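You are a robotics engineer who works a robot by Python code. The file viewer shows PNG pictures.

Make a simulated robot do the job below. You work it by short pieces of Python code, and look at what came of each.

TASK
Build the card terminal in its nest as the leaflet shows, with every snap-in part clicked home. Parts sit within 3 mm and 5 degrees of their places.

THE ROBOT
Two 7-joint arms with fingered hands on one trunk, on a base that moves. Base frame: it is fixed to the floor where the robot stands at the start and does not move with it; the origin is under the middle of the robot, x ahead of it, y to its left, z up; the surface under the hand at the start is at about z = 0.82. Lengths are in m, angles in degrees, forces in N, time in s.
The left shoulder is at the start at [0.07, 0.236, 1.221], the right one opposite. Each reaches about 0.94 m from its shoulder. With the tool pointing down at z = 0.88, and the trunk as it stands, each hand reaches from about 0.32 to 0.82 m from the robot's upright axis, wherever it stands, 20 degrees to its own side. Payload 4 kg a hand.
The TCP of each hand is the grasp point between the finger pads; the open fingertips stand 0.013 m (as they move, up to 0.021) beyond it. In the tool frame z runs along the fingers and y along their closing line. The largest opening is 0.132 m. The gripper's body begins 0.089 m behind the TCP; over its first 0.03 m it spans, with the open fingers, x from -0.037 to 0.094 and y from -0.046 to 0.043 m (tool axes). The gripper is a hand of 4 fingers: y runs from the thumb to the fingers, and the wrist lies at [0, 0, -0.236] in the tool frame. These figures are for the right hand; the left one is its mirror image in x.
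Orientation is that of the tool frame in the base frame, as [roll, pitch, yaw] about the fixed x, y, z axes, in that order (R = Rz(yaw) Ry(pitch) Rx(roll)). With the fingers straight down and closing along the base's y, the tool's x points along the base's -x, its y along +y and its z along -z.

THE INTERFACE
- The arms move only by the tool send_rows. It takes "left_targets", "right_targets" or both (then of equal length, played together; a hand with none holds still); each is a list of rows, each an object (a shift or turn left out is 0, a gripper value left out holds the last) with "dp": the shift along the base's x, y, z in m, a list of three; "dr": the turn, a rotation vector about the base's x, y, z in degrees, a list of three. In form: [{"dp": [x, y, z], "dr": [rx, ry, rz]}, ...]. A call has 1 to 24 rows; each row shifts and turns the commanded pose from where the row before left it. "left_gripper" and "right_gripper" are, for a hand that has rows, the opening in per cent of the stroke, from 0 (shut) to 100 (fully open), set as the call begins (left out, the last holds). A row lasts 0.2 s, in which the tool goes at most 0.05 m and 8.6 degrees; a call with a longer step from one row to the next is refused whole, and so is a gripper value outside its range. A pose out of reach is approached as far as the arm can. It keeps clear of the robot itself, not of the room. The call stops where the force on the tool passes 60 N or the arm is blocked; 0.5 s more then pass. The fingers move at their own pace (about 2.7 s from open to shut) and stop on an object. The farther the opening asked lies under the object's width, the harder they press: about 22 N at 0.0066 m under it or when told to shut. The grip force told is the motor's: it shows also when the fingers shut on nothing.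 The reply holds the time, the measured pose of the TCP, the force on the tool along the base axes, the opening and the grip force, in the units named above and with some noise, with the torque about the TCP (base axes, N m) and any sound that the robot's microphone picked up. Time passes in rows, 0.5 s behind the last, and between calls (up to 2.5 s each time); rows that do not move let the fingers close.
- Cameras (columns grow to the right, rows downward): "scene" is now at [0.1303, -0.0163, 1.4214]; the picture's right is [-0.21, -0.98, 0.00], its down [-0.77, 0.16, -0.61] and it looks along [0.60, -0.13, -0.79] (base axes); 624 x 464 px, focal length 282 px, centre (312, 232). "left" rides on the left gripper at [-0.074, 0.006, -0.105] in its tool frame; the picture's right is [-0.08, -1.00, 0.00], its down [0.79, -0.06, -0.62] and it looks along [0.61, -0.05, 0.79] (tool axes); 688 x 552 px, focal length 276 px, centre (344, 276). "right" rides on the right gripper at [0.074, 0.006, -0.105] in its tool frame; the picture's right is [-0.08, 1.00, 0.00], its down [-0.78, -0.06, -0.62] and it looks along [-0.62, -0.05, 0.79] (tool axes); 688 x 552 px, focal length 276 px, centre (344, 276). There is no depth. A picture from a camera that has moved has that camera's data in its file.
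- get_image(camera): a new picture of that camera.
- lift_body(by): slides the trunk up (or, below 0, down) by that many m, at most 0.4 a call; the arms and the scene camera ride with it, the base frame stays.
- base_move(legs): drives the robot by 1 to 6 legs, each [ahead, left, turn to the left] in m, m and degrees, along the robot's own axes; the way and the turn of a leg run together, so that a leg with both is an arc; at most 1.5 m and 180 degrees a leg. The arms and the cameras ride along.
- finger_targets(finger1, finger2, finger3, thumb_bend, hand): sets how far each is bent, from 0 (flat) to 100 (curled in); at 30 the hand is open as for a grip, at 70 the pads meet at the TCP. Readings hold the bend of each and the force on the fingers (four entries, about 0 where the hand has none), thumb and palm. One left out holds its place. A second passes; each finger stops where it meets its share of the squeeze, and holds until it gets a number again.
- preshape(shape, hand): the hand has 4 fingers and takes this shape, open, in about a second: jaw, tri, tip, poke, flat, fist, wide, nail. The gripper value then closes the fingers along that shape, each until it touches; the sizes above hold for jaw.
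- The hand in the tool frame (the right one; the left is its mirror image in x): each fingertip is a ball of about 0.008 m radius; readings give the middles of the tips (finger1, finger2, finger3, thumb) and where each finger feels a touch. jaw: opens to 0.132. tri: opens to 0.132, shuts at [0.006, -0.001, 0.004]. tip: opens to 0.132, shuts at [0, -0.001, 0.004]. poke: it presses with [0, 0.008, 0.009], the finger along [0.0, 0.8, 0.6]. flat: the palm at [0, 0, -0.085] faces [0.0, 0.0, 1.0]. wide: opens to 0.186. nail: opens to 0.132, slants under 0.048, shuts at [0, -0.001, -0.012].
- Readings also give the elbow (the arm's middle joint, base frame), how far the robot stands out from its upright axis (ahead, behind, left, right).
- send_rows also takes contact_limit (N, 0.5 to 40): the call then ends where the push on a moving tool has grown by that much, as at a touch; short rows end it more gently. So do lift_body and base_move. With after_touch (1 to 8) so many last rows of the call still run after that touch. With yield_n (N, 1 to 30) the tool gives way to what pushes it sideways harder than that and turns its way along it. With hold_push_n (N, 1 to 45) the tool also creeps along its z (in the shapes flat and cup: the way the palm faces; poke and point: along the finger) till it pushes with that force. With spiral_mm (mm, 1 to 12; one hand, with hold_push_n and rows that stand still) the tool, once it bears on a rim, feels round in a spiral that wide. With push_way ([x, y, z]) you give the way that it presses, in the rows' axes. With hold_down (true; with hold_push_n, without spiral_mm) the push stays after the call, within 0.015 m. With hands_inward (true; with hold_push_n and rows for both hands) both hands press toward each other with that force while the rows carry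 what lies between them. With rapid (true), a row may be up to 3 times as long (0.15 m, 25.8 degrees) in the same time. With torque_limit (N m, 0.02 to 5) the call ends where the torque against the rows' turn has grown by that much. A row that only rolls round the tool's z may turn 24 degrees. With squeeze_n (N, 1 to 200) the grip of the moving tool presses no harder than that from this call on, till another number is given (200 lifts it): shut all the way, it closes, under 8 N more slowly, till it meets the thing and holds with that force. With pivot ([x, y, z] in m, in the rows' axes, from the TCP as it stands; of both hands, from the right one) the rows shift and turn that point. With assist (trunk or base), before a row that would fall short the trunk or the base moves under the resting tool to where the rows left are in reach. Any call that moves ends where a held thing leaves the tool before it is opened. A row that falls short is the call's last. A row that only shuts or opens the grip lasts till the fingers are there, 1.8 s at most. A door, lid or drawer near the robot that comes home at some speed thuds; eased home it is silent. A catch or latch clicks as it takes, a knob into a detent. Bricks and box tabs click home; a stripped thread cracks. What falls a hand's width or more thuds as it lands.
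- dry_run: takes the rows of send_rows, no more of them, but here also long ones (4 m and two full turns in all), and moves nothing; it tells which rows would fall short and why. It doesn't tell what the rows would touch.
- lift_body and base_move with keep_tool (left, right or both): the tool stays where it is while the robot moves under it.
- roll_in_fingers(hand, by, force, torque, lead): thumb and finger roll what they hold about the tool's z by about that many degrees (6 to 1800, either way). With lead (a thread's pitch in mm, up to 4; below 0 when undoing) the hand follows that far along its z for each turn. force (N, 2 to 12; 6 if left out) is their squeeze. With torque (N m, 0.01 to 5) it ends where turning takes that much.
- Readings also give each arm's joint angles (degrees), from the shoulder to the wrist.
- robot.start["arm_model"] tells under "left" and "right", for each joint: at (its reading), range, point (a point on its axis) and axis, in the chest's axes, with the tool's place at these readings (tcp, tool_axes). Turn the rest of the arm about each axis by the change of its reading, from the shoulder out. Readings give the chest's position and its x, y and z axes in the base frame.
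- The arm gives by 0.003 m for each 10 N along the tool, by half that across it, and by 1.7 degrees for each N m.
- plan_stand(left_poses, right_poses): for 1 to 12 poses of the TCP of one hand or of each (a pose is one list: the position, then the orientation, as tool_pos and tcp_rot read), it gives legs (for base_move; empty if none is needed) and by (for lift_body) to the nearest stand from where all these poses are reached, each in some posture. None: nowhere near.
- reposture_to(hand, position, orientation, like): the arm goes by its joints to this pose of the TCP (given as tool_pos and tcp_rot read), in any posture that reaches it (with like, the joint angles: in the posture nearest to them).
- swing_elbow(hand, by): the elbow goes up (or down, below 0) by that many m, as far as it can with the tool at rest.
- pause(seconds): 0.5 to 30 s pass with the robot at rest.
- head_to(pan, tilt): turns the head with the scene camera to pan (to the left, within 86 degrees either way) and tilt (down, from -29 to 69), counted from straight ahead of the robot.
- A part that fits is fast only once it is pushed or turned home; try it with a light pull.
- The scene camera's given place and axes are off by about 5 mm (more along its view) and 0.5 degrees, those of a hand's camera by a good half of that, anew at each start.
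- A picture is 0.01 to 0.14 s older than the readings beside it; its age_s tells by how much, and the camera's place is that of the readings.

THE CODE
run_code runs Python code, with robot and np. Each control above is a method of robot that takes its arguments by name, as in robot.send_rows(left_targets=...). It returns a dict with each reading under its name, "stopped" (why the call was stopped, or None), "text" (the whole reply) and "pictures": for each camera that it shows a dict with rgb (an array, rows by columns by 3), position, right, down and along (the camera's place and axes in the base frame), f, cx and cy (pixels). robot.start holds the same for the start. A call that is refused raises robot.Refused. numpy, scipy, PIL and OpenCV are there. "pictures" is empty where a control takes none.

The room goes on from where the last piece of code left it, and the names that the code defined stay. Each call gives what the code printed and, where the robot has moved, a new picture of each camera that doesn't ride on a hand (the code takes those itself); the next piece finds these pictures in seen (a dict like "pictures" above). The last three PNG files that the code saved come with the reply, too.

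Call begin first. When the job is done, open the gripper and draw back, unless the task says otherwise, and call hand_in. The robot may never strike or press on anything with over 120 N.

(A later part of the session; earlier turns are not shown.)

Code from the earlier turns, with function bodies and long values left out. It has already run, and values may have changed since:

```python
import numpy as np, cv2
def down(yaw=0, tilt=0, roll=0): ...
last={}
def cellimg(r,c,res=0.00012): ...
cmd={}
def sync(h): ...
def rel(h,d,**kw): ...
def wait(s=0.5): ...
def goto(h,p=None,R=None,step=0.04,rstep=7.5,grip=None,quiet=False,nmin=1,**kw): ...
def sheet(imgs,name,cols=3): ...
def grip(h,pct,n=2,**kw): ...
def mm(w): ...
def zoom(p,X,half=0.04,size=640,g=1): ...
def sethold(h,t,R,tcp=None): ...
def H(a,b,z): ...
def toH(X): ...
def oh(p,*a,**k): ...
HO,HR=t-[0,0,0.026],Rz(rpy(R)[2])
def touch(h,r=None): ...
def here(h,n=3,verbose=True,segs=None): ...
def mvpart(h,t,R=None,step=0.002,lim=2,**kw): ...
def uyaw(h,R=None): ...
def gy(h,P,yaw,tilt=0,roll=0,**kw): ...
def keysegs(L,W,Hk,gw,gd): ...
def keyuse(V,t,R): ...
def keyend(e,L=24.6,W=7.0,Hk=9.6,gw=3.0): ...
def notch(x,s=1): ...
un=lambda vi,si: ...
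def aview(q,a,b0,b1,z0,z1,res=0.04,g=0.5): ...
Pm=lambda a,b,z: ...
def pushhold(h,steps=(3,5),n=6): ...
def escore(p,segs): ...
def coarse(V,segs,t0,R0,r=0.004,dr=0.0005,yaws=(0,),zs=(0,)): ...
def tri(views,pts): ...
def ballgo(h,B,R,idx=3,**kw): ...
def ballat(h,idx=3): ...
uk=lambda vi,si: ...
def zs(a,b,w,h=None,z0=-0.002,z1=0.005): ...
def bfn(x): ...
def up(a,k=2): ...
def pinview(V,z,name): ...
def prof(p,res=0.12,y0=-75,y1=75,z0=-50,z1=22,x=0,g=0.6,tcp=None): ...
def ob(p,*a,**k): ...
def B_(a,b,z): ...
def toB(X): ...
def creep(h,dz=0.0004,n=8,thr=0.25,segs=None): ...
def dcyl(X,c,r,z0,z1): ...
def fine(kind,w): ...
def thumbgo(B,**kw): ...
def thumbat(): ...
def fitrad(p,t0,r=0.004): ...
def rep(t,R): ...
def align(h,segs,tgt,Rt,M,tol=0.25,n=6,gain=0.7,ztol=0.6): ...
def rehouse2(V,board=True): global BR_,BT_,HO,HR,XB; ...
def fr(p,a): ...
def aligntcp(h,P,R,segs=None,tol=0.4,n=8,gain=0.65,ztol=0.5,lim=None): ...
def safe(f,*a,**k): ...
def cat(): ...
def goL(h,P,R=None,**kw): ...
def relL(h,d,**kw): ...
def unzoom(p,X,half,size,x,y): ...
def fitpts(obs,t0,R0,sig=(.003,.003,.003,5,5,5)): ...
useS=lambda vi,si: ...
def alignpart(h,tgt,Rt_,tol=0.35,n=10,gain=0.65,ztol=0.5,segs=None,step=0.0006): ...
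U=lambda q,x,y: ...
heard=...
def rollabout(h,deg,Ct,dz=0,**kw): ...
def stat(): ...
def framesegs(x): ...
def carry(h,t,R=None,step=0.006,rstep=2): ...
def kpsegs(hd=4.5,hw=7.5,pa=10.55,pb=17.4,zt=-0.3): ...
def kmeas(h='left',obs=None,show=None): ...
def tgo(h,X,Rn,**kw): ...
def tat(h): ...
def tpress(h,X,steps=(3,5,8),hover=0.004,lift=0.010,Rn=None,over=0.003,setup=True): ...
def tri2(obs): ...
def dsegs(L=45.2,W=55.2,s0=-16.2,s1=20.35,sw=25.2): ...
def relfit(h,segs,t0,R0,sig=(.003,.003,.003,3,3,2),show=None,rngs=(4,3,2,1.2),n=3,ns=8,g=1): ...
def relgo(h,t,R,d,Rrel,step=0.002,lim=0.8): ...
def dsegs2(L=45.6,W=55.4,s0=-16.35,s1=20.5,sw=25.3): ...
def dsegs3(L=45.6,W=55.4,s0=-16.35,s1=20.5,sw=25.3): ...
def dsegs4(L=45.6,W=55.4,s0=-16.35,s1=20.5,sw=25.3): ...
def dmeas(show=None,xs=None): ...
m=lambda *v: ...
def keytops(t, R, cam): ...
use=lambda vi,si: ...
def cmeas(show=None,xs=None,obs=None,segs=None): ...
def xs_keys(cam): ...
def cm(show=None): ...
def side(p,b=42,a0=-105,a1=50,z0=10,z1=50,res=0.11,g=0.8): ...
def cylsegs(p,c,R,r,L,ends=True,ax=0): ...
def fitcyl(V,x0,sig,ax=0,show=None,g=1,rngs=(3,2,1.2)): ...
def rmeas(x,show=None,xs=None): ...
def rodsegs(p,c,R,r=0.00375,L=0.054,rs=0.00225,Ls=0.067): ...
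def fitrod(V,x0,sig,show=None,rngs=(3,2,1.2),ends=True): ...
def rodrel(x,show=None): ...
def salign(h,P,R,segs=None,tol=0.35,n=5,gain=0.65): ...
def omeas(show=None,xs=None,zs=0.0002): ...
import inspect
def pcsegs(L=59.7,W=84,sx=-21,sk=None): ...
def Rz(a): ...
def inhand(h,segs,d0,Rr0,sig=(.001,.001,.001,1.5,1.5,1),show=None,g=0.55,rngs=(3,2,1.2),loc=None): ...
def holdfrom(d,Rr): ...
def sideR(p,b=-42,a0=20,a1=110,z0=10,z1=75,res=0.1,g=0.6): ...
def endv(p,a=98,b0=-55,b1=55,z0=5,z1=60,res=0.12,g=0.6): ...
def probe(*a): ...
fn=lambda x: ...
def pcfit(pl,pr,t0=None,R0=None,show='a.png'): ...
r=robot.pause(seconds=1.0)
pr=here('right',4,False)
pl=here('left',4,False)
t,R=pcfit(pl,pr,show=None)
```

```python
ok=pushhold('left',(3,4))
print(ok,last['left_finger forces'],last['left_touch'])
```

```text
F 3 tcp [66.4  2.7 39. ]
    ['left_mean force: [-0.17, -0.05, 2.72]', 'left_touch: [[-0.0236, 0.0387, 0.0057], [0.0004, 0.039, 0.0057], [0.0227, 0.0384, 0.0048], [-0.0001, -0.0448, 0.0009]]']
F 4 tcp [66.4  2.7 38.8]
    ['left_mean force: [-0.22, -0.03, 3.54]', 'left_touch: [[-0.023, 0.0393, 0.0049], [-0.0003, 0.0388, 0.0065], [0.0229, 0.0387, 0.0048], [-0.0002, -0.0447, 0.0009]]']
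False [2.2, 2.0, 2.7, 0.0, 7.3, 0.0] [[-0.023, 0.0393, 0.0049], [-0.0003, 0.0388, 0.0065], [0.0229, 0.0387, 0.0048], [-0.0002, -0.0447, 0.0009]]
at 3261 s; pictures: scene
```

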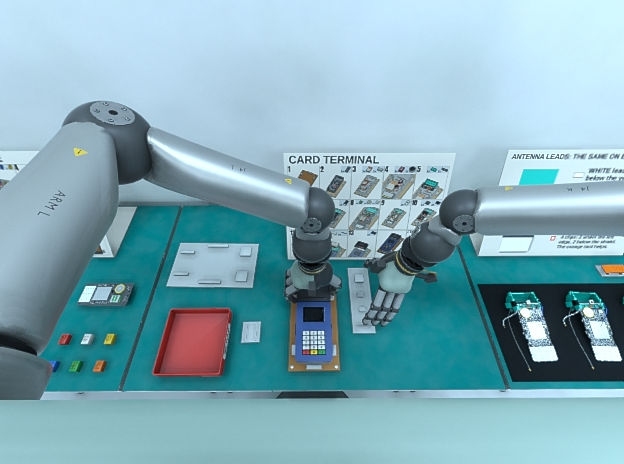

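```python
print(last['heard'])
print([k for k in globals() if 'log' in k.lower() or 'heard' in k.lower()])
sync('left')
for i in range(5):
    r=rel('left',[0,0,0.0005],step=0.0005,quiet=True)
    r2=robot.pause(seconds=1.0)
    print(i,r2['left_mean force'],np.round(r2['left_tool_pos'][2],4),[l for l in (r['text']+'\n'+r2['text']).split('\n') if 'heard' in l])
    if r2['left_mean force'][2]<-1.3: break
pr=here('right',4,False); sheet([sideR(pr,z1=60)],'a.png')
```

```text
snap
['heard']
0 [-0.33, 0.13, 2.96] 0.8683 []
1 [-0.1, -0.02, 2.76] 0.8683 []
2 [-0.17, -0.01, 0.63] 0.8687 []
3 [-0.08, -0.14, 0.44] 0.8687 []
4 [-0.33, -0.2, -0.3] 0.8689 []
at 3268 s; pictures: scene, a.png
```

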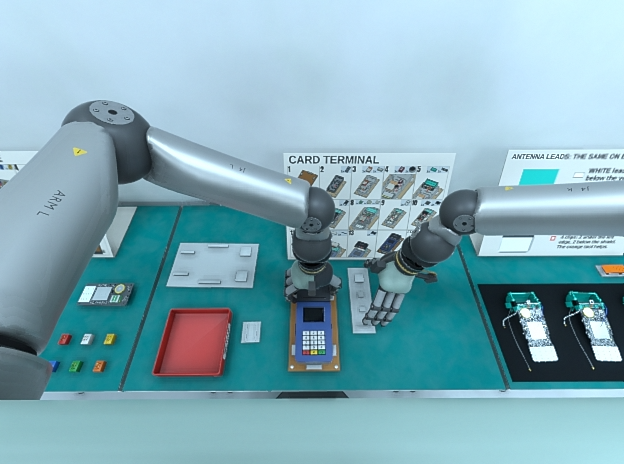

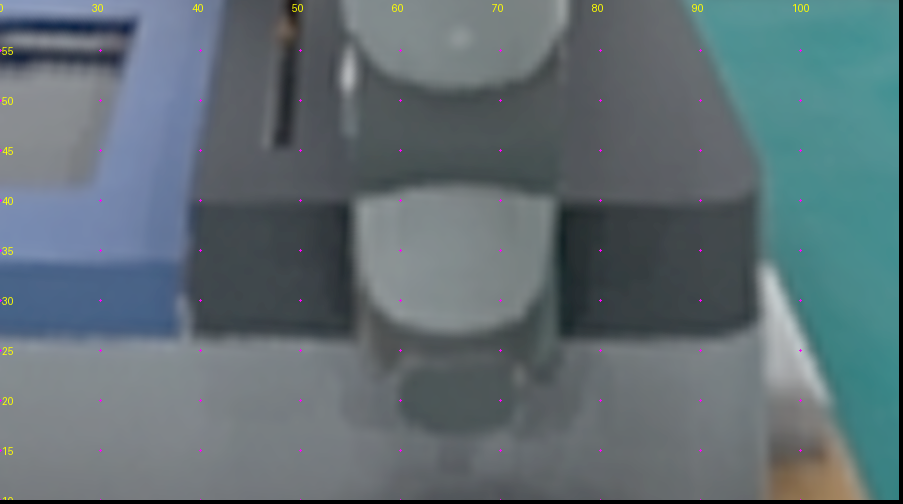

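```python
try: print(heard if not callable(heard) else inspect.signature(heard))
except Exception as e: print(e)
for i in range(4):
    r=rel('left',[0,0,0.0005],step=0.0005,quiet=True)
    r2=robot.pause(seconds=1.0)
    print(i,r2['left_mean force'],np.round(r2['left_tool_pos'][2],4),[l for l in (r['text']+'\n'+r2['text']).split('\n') if 'heard' in l])
    if r2['left_mean force'][2]<-1.1: break
pr=here('right',4,False); sheet([sideR(pr,z1=60)],'a.png')
```

```text
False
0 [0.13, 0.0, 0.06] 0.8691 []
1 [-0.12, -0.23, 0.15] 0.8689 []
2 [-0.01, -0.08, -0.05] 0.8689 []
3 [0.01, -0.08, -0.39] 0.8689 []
at 3274 s; pictures: scene, a.png
```

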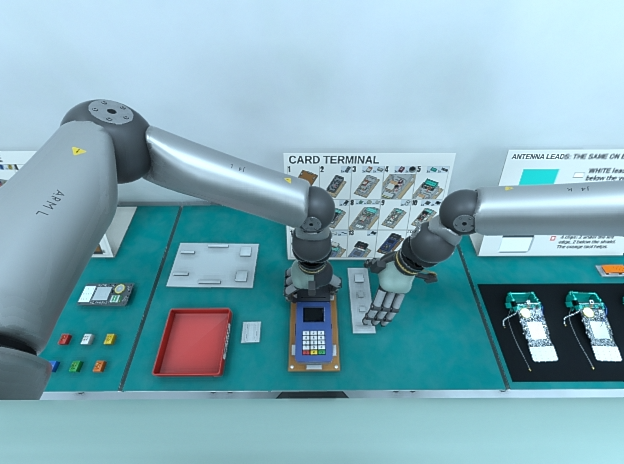

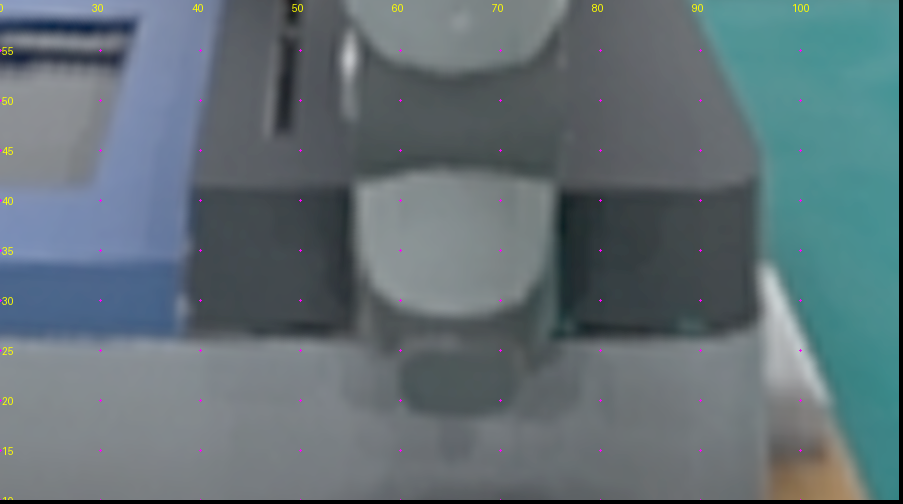

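```python
pl=here('left',4,False); t,R=pcfit(pl,pr,show=None); sethold('left',t,R)
r=mvpart('left',H(68.3,0,38.3),HR,step=0.0006,lim=1.5); print([l for l in r['text'].split('\n') if 'heard' in l or 'stopped' in l])
ok=pushhold('left',(3,5),n=6)
print(ok,last['left_finger forces'],last['left_touch'])
pr=here('right',4,False); pl=here('left',4,False)
t,R=pcfit(pl,pr,show=None)
sheet([sideR(pr,z1=60),endv(pl,z1=60,z0=0)],'a.png',cols=1)
```

```text
fit [ 0.65746  0.07023  0.87041  0.27569 -0.01333  0.00839] sd [0.00005 0.00004 0.00008 0.1135  0.10423 0.07929] med|r| 0.13 n=100
cover in H [68.23  0.38 41.11] [-0.05 -0.16  0.18]
[]
F 3 tcp [66.1  2.8 37.5]
    ['left_mean force: [-0.18, 0.52, 2.8]', 'left_touch: [[-0.0227, 0.0398, 0.0046], [0.0003, 0.0391, 0.0063], [0.023, 0.0374, 0.0051], [0.0004, -0.0443, 0.001]]']
F 5 tcp [67.   2.6 37.2]
    ['left_mean force: [-0.15, 0.21, 4.06]', 'left_touch: [[-0.023, 0.0384, 0.0047], [0.0, 0.0394, 0.0061], [0.0225, 0.0376, 0.005], [0.0, -0.0448, 0.0014]]']
False [2.4, 2.1, 2.8, 0.0, 7.1, 0.0] [[-0.023, 0.0384, 0.0047], [0.0, 0.0394, 0.0061], [0.0225, 0.0376, 0.005], [0.0, -0.0448, 0.0014]]
fit [ 0.65785  0.06962  0.86819 -0.83122  0.04259 -0.0195 ] sd [0.00005 0.00004 0.00008 0.13247 0.1055  0.08246] med|r| 0.16 n=109
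cover in H [68.62 -0.23 38.89] [-0.88 -0.11  0.15]
at 3280 s; pictures: scene, a.png
```

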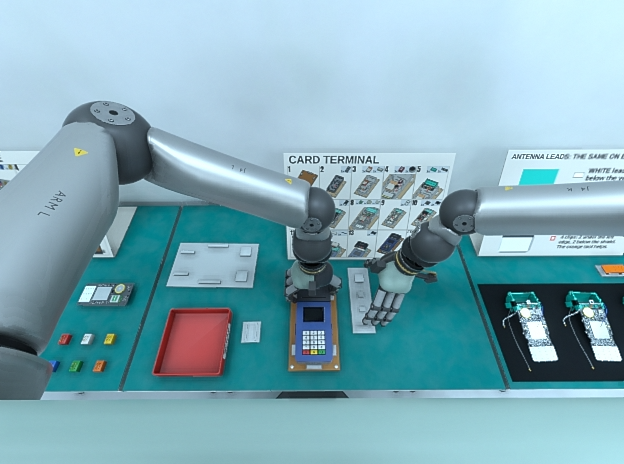

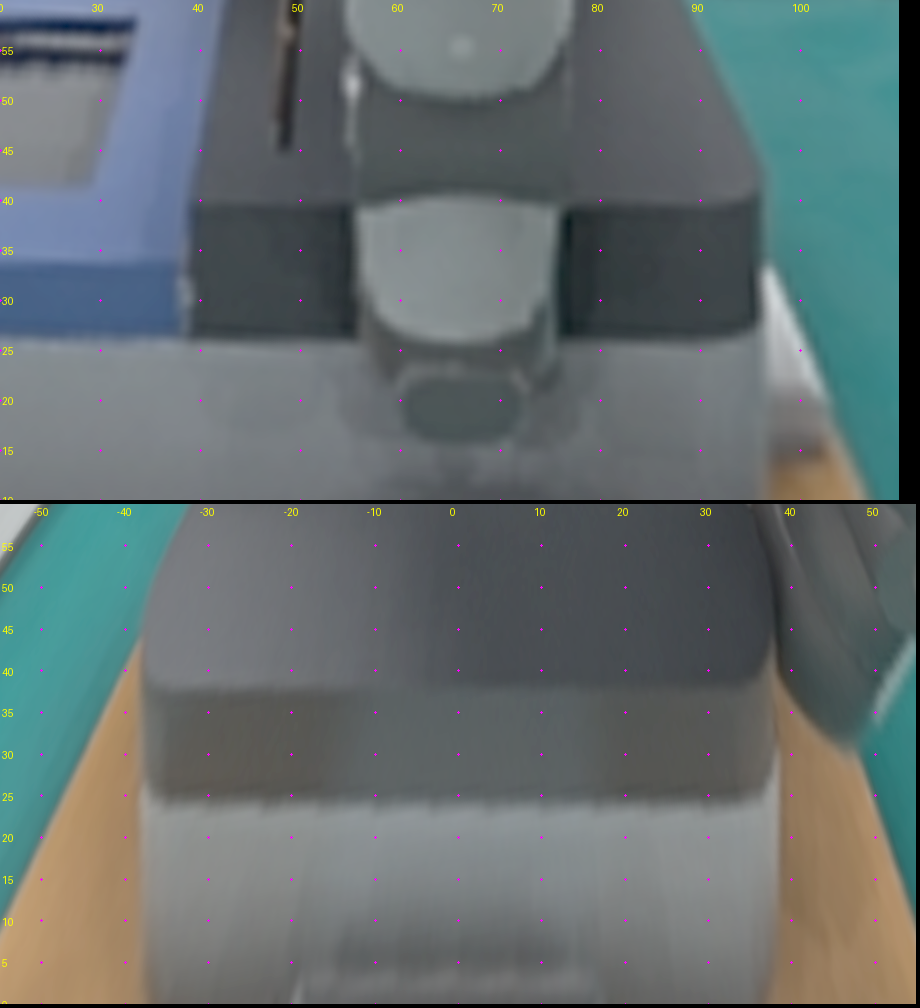

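```python
sync('left')
r=rel('left',[0,0,0.0013],step=0.0007,quiet=True); r2=robot.pause(seconds=0.8); print(r2['left_mean force'])
r=grip('left',mm(104),8); print([l for l in r['text'].split('\n') if 'heard' in l],last['left_finger forces'])
relL('left',[0,0,0.028],step=0.004); wait(0.5)
pl=here('left',4,True); pr=here('right',4,False)
t,R=pcfit(pl,pr,H(68.3,0,39.3),HR)
```

```text
[-0.24, 0.38, 2.47]
   >> heard: snap
['heard: snap'] [0.0, 0.0, 0.0, 0.0, 0.0, 0.0]
left loc: pts 3/4 edges 51 corr [ 0.9 -1.4 -0.4] sd [0.11 0.12 0.21] tcp [0.6551 0.0719 0.8938] [-0.    0.28 -0.81]
fit [ 0.65756  0.06997  0.86862 -0.3665  -0.17904  0.34955] sd [0.00006 0.00005 0.00009 0.15136 0.1354  0.10995] med|r| 0.26 n=119
cover in H [68.33  0.12 39.32] [-0.37 -0.18  0.35]
at 3287 s; pictures: scene, a.png
```

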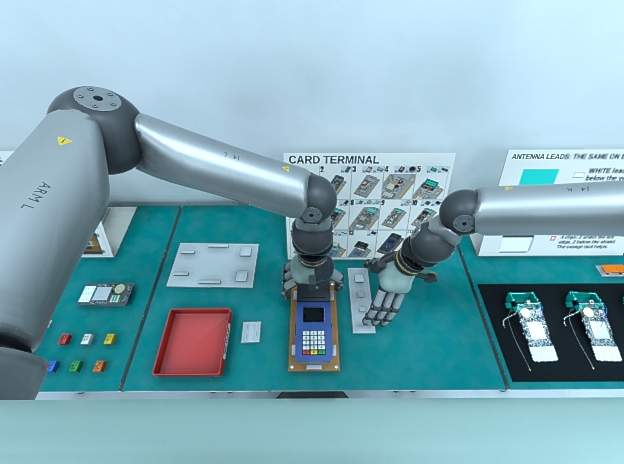

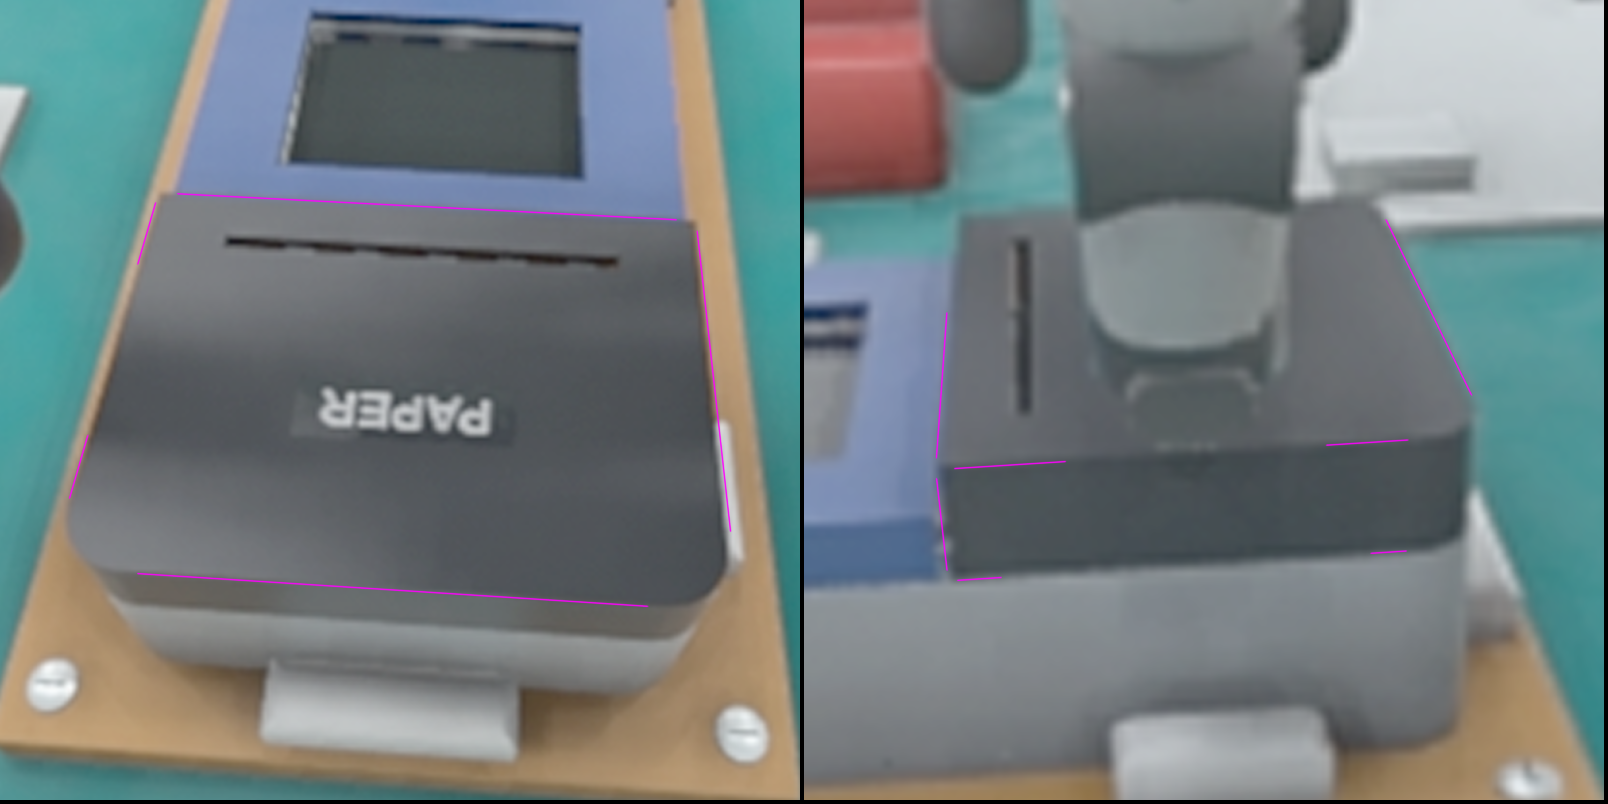

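```python
grip('left',mm(44),10); wait(0.5)
pl=here('left',3,False); print((pl['tips']*1e3).round(1))
goto('left',H(67,1,39.3+19),HR@down(0),step=0.003,quiet=True,contact_limit=1.5); wait(0.5)
here('left',3,False); print(toH(cmd['left'][0]).round(1))
r=goto('left',H(67,1,39.3+11),HR@down(0),step=0.0007,quiet=True,contact_limit=1.5); touch('left',r); sync('left')
ok=pushhold('left',(4,7,10),n=8); print(ok,last['left_finger forces'])
sync('left'); relL('left',[0,0,0.02],step=0.002); wait(0.5)
pl=here('left',4,True); pr=here('right',4,False)
t,R=pcfit(pl,pr,H(68.3,0,39.3),HR)
```

```text
[[-23.4  29.6   4.8]
 [ -0.2  29.9   4.9]
 [ 22.9  30.3   4.4]
 [  0.2 -32.3   3.2]]
[67.3  1.6 58. ]
   >> stopped in row 7 (left hand): the force on the tool changed by as much as was asked; the commanded pose now lies on the row's line, as far along as the tool got
    []
F 4 tcp [67.6  1.2 54.5]
    ['left_mean force: [-0.22, 0.26, 3.73]', 'left_touch: [[-0.024, 0.0299, 0.015], [0.0005, 0.0298, 0.0148], [0.0225, 0.0298, 0.0146], -]']
F 7 tcp [66.3  1.1 55.4]
    ['left_mean force: [-0.24, 0.81, 6.33]', 'left_touch: [[-0.0227, 0.0309, 0.0132], -, [0.0227, 0.0301, 0.0142], [0.0034, -0.0355, 0.0131]]']
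F 10 tcp [66.2  1.1 55.9]
    ['left_mean force: [-0.92, 1.14, 9.79]', 'left_touch: [[-0.023, 0.0278, 0.0137], -, [0.0229, 0.03, 0.0141], [0.0005, -0.0345, 0.0146]]']
False [2.1, 0.1, 5.6, 0.0, 5.2, 0.0]
left loc: pts 3/4 edges 34 corr [-0.2 -0.2 -1. ] sd [0.13 0.15 0.23] tcp [0.6566 0.0707 0.9001] [-0.2  -0.01 -0.39]
fit [ 0.65783  0.06983  0.86867 -0.46101  0.02523  0.45085] sd [0.00005 0.00006 0.00011 0.19018 0.13294 0.12166] med|r| 0.16 n=97
cover in H [68.6  -0.02 39.37] [-0.46  0.03  0.45]
at 3306 s; pictures: scene, a.png
```

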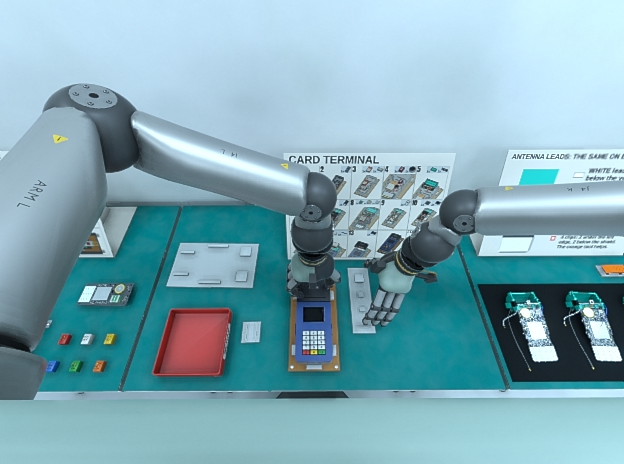

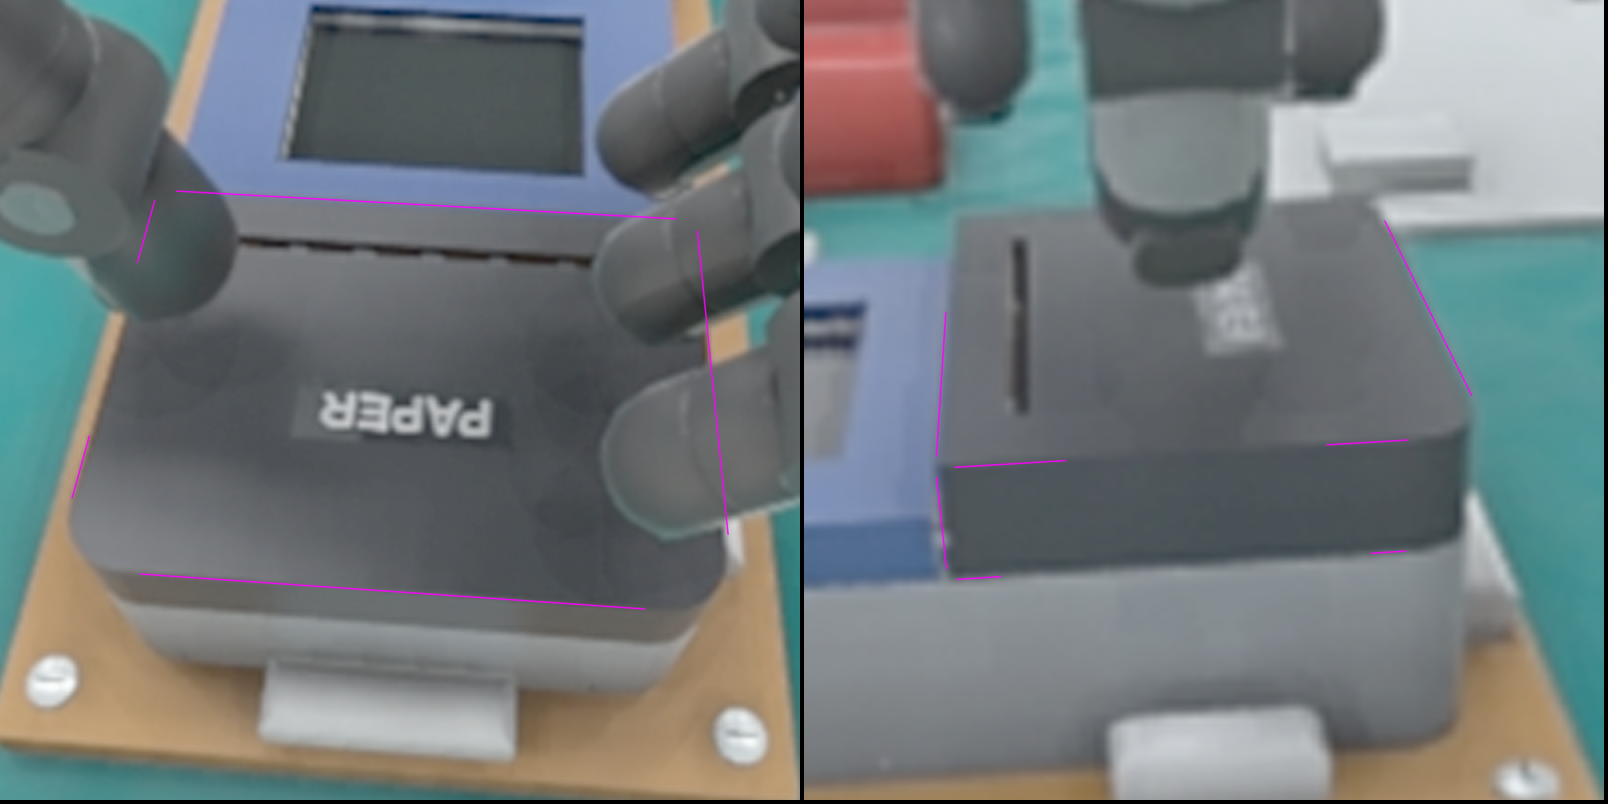

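```python
def snd(r): return [l for l in r['text'].split('\n') if 'heard' in l]
grip('left',mm(100),10); wait(0.5)
salign('left',H(66,2.2,55),HR@down(0))
r=goto('left',H(66,2.2,39.5),HR@down(0),step=0.002,quiet=True,contact_limit=1.2); print(r['ok'],last['left_finger forces']); wait(0.5)
salign('left',H(66,2.2,39.5),HR@down(0))
r=grip('left',mm(72),14,squeeze_n=5); print(snd(r),last['left_finger forces'],last['left_mean force'],last['left_touch'])
sync('left')
for i in range(6):
    r=rel('left',[0,0,0.0006],step=0.0006,quiet=True)
    r2=robot.pause(seconds=1.0)
    print(i,r2['left_mean force'],snd(r),snd(r2))
    if r2['left_mean force'][2]<-1.4: break
pr=here('right',4,False); sheet([sideR(pr,z1=60)],'a.png')
```

```text
salign err [-0.33 -0.22  0.24] [ 0.49 -0.43 -0.38]
True [0.0, 0.1, 0.0, 0.0, 0.0, 0.0]
   salign err [-0.04  0.26 -0.36] [-0.    0.08 -0.3 ]
[] [2.1, 1.6, 1.5, 0.0, 5.0, 0.0] [0.06, 0.08, -0.01] [[-0.0232, 0.038, 0.0052], [0.0002, 0.0373, 0.0058], [0.0228, 0.0377, 0.006], [-0.0002, -0.0464, 0.002]]
0 [0.05, 0.06, 0.12] [] []
1 [-0.27, 0.15, -0.01] [] []
2 [-0.17, 2.3, -3.0] [] []
at 3328 s; pictures: scene, a.png
```

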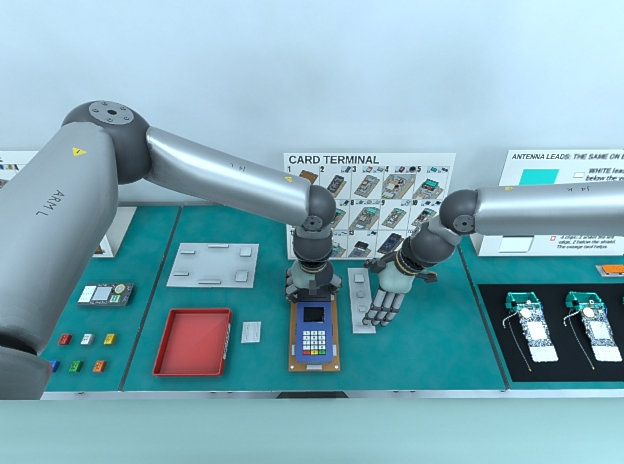

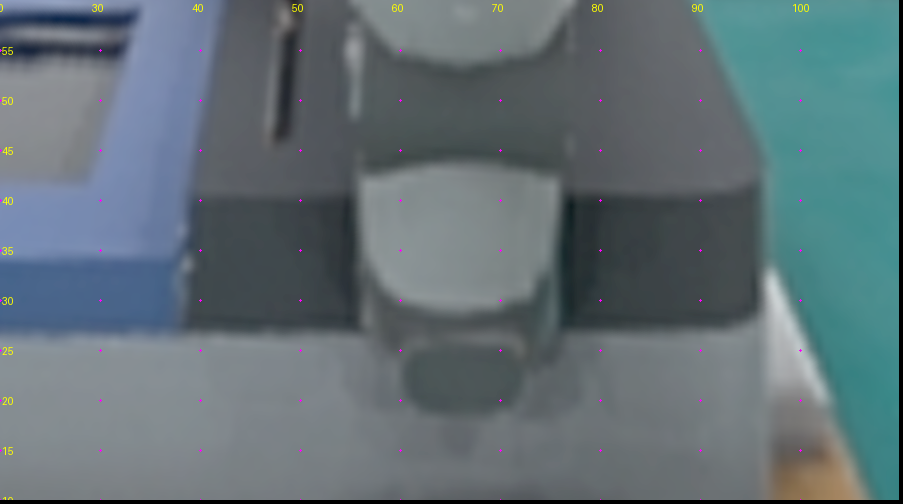

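```python
for i in range(5):
    r=rel('left',[0,0,-0.0006],step=0.0006,quiet=True)
    r2=robot.pause(seconds=0.8)
    print(i,r2['left_mean force'],snd(r),snd(r2))
    if r2['left_mean force'][2]>-0.3: break
r=grip('left',mm(108),10); print(snd(r),last['left_finger forces'])
r=relL('left',[0,0,0.04],step=0.004); print(snd(r)); wait(0.5)
pl=here('left',4,True); pr=here('right',4,False)
t,R=pcfit(pl,pr,H(68.3,0,39.3),HR,show=None)
sheet([sideR(pr,a0=-20,z0=-10,z1=50,res=0.11)],'a.png')
```

```text
0 [-0.08, 2.85, -2.04] [] []
1 [-0.02, 3.05, -1.29] [] []
2 [0.27, 3.05, -1.14] [] []
3 [0.83, 2.64, -0.28] [] []
[] [0.0, 0.0, 0.1, 0.0, 0.1, 0.0]
[]
left loc: pts 3/6 edges 46 corr [-0.4 -1.5  0.2] sd [0.11 0.13 0.24] tcp [0.655  0.0721 0.9075] [-0.    0.21 -0.29]
fit [ 0.65759  0.06905  0.86871 -0.51107 -0.01068  0.24627] sd [0.00006 0.00005 0.00011 0.17168 0.14855 0.11897] med|r| 0.21 n=119
cover in H [68.36 -0.8  39.41] [-0.51 -0.01  0.25]
at 3342 s; pictures: scene, a.png
```

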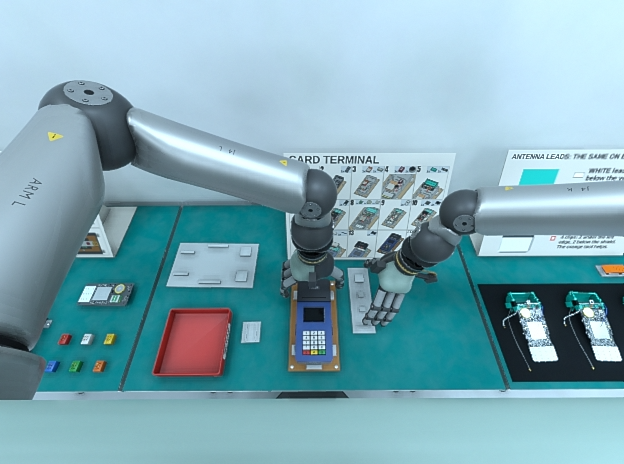

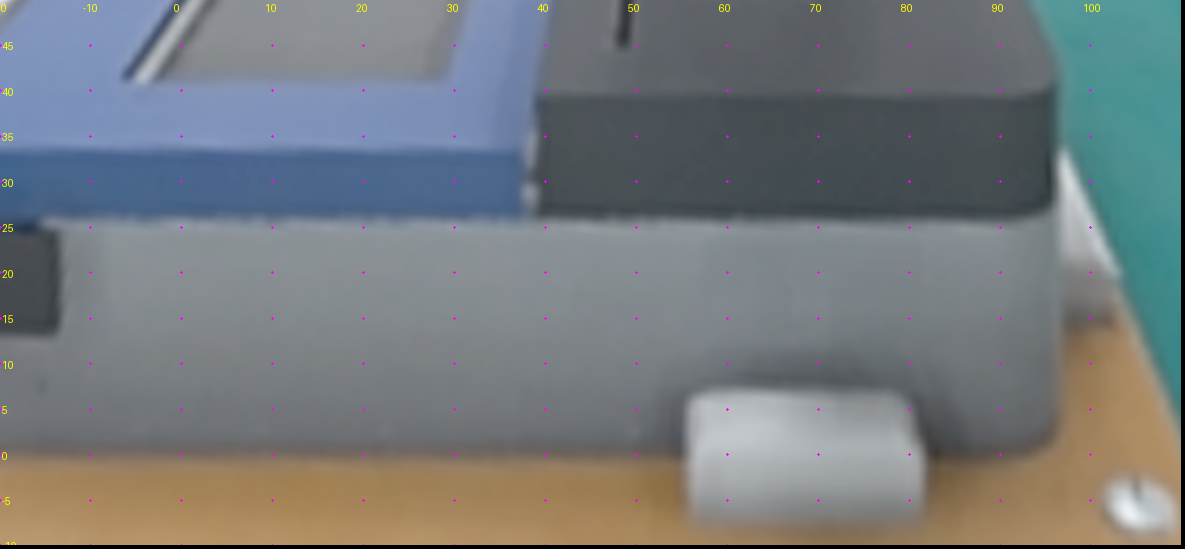

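```python
grip('left',100,8)
goto('left',np.array([0.65,0.10,0.94]),down(0),step=0.02,quiet=True)
goto('left',np.array([0.60,0.215,0.93]),down(90),step=0.02,quiet=True)
goto('left',np.array([0.585,0.20,0.895]),down(90,-15),step=0.01,rstep=3,quiet=True,contact_limit=2); wait(0.6)
goto('right',np.array([0.585,-0.07,0.885]),down(90,18),step=0.01,rstep=3,quiet=True,contact_limit=2); wait(0.6)
pl=here('left',4,True); pr=here('right',4,True)
sheet([sideR(pr,a0=-105,a1=105,z0=-5,z1=45,res=0.15),side(pl,a0=-105,a1=105,z0=-5,z1=45,res=0.15,g=0.6)],'a.png',cols=1)
sheet([pl['rgb'][::-1,::-1],pr['rgb'][::-1,::-1]],'b.png')
```

```text
left loc: pts 171/189 edges 34 corr [-0.2 -0.  -1.4] sd [0.19 0.17 0.15] tcp [0.5843 0.2011 0.8951] [-0.3  14.89 90.09]
right loc: pts 185/217 edges 46 corr [-0.1  1.   0. ] sd [0.19 0.16 0.13] tcp [ 0.585  -0.0696  0.8846] [ -0.24 -17.86  90.08]
at 3355 s; pictures: scene, a.png, b.png
```

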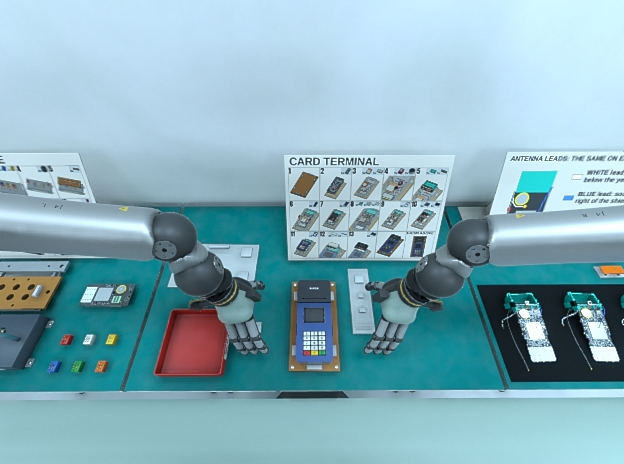

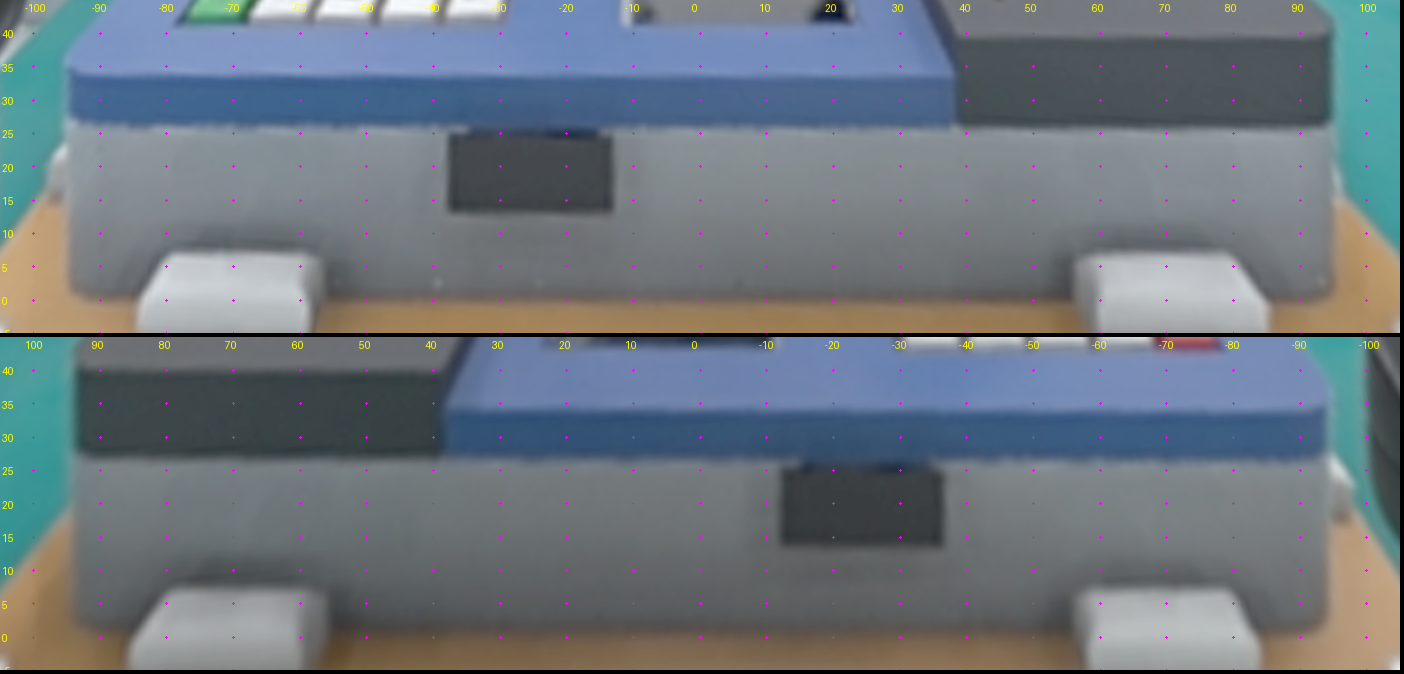

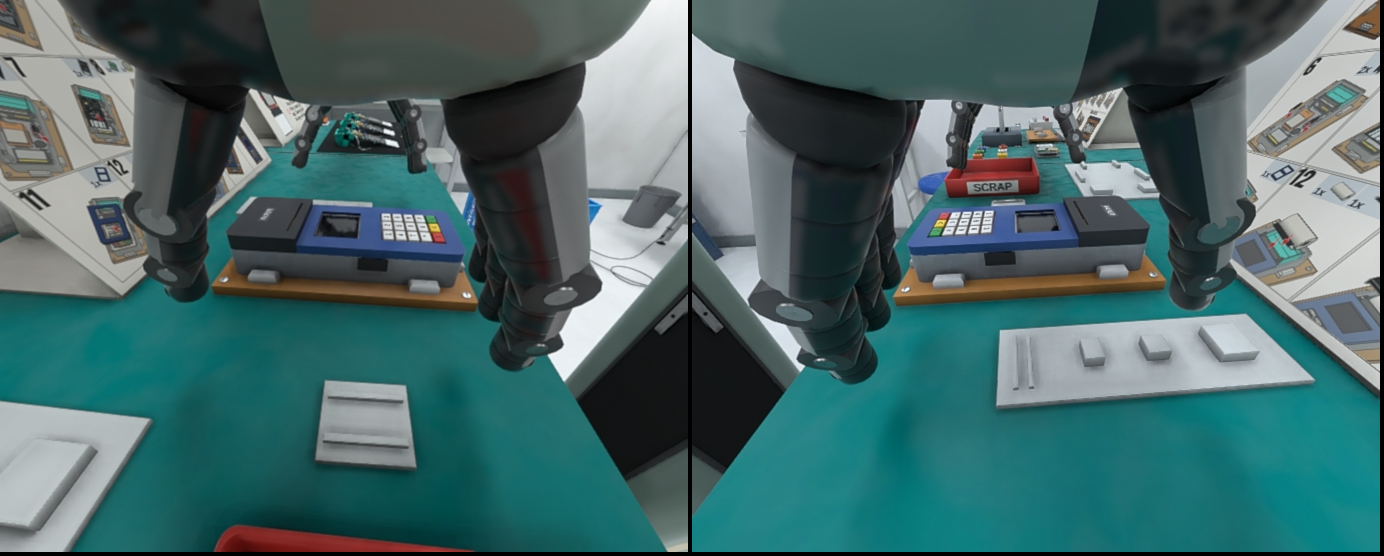

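```python
goto('right',np.array([0.58,-0.20,0.96]),down(90),step=0.02,rstep=4,quiet=True)
goto('left',np.array([0.585,0.20,0.95]),down(90),step=0.02,rstep=4,quiet=True)
goto('left',np.array([0.56,0.085,0.93]),down(180),step=0.02,quiet=True); wait(0.6)
p1=here('left',4,True)
goto('left',np.array([0.47,0.075,0.90]),down(180),step=0.015,quiet=True,contact_limit=2); wait(0.6)
p2=here('left',4,True)
sheet([oh(p1,-115,115,-65,65,34,res=0.25,g=0.8),cellimg(2,4,0.00011)],'a.png')
sheet([zoom(p2,H(-70,0,20),half=0.075,size=800,g=0.8)],'b.png')
ks=[(0,1),(0,2),(0,3),(0,4),(1,0),(1,1),(1,2),(1,3),(1,4),(2,0),(2,1),(2,2)]
sheet([cellimg(*k,0.00022) for k in ks],'c.png',cols=4)
```

```text
left loc: pts 150/169 edges 43 corr [-0.7  0.1 -1.5] sd [0.11 0.12 0.16] tcp [0.5593 0.084  0.9295] [  -0.29    0.07 -179.72]
left loc: pts 14/20 edges 59 corr [-0.1  1.6  0.3] sd [0.18 0.16 0.26] tcp [0.4708 0.0756 0.9004] [  0.19  -0.07 179.79]
at 3368 s; pictures: scene, a.png, b.png, c.png
```

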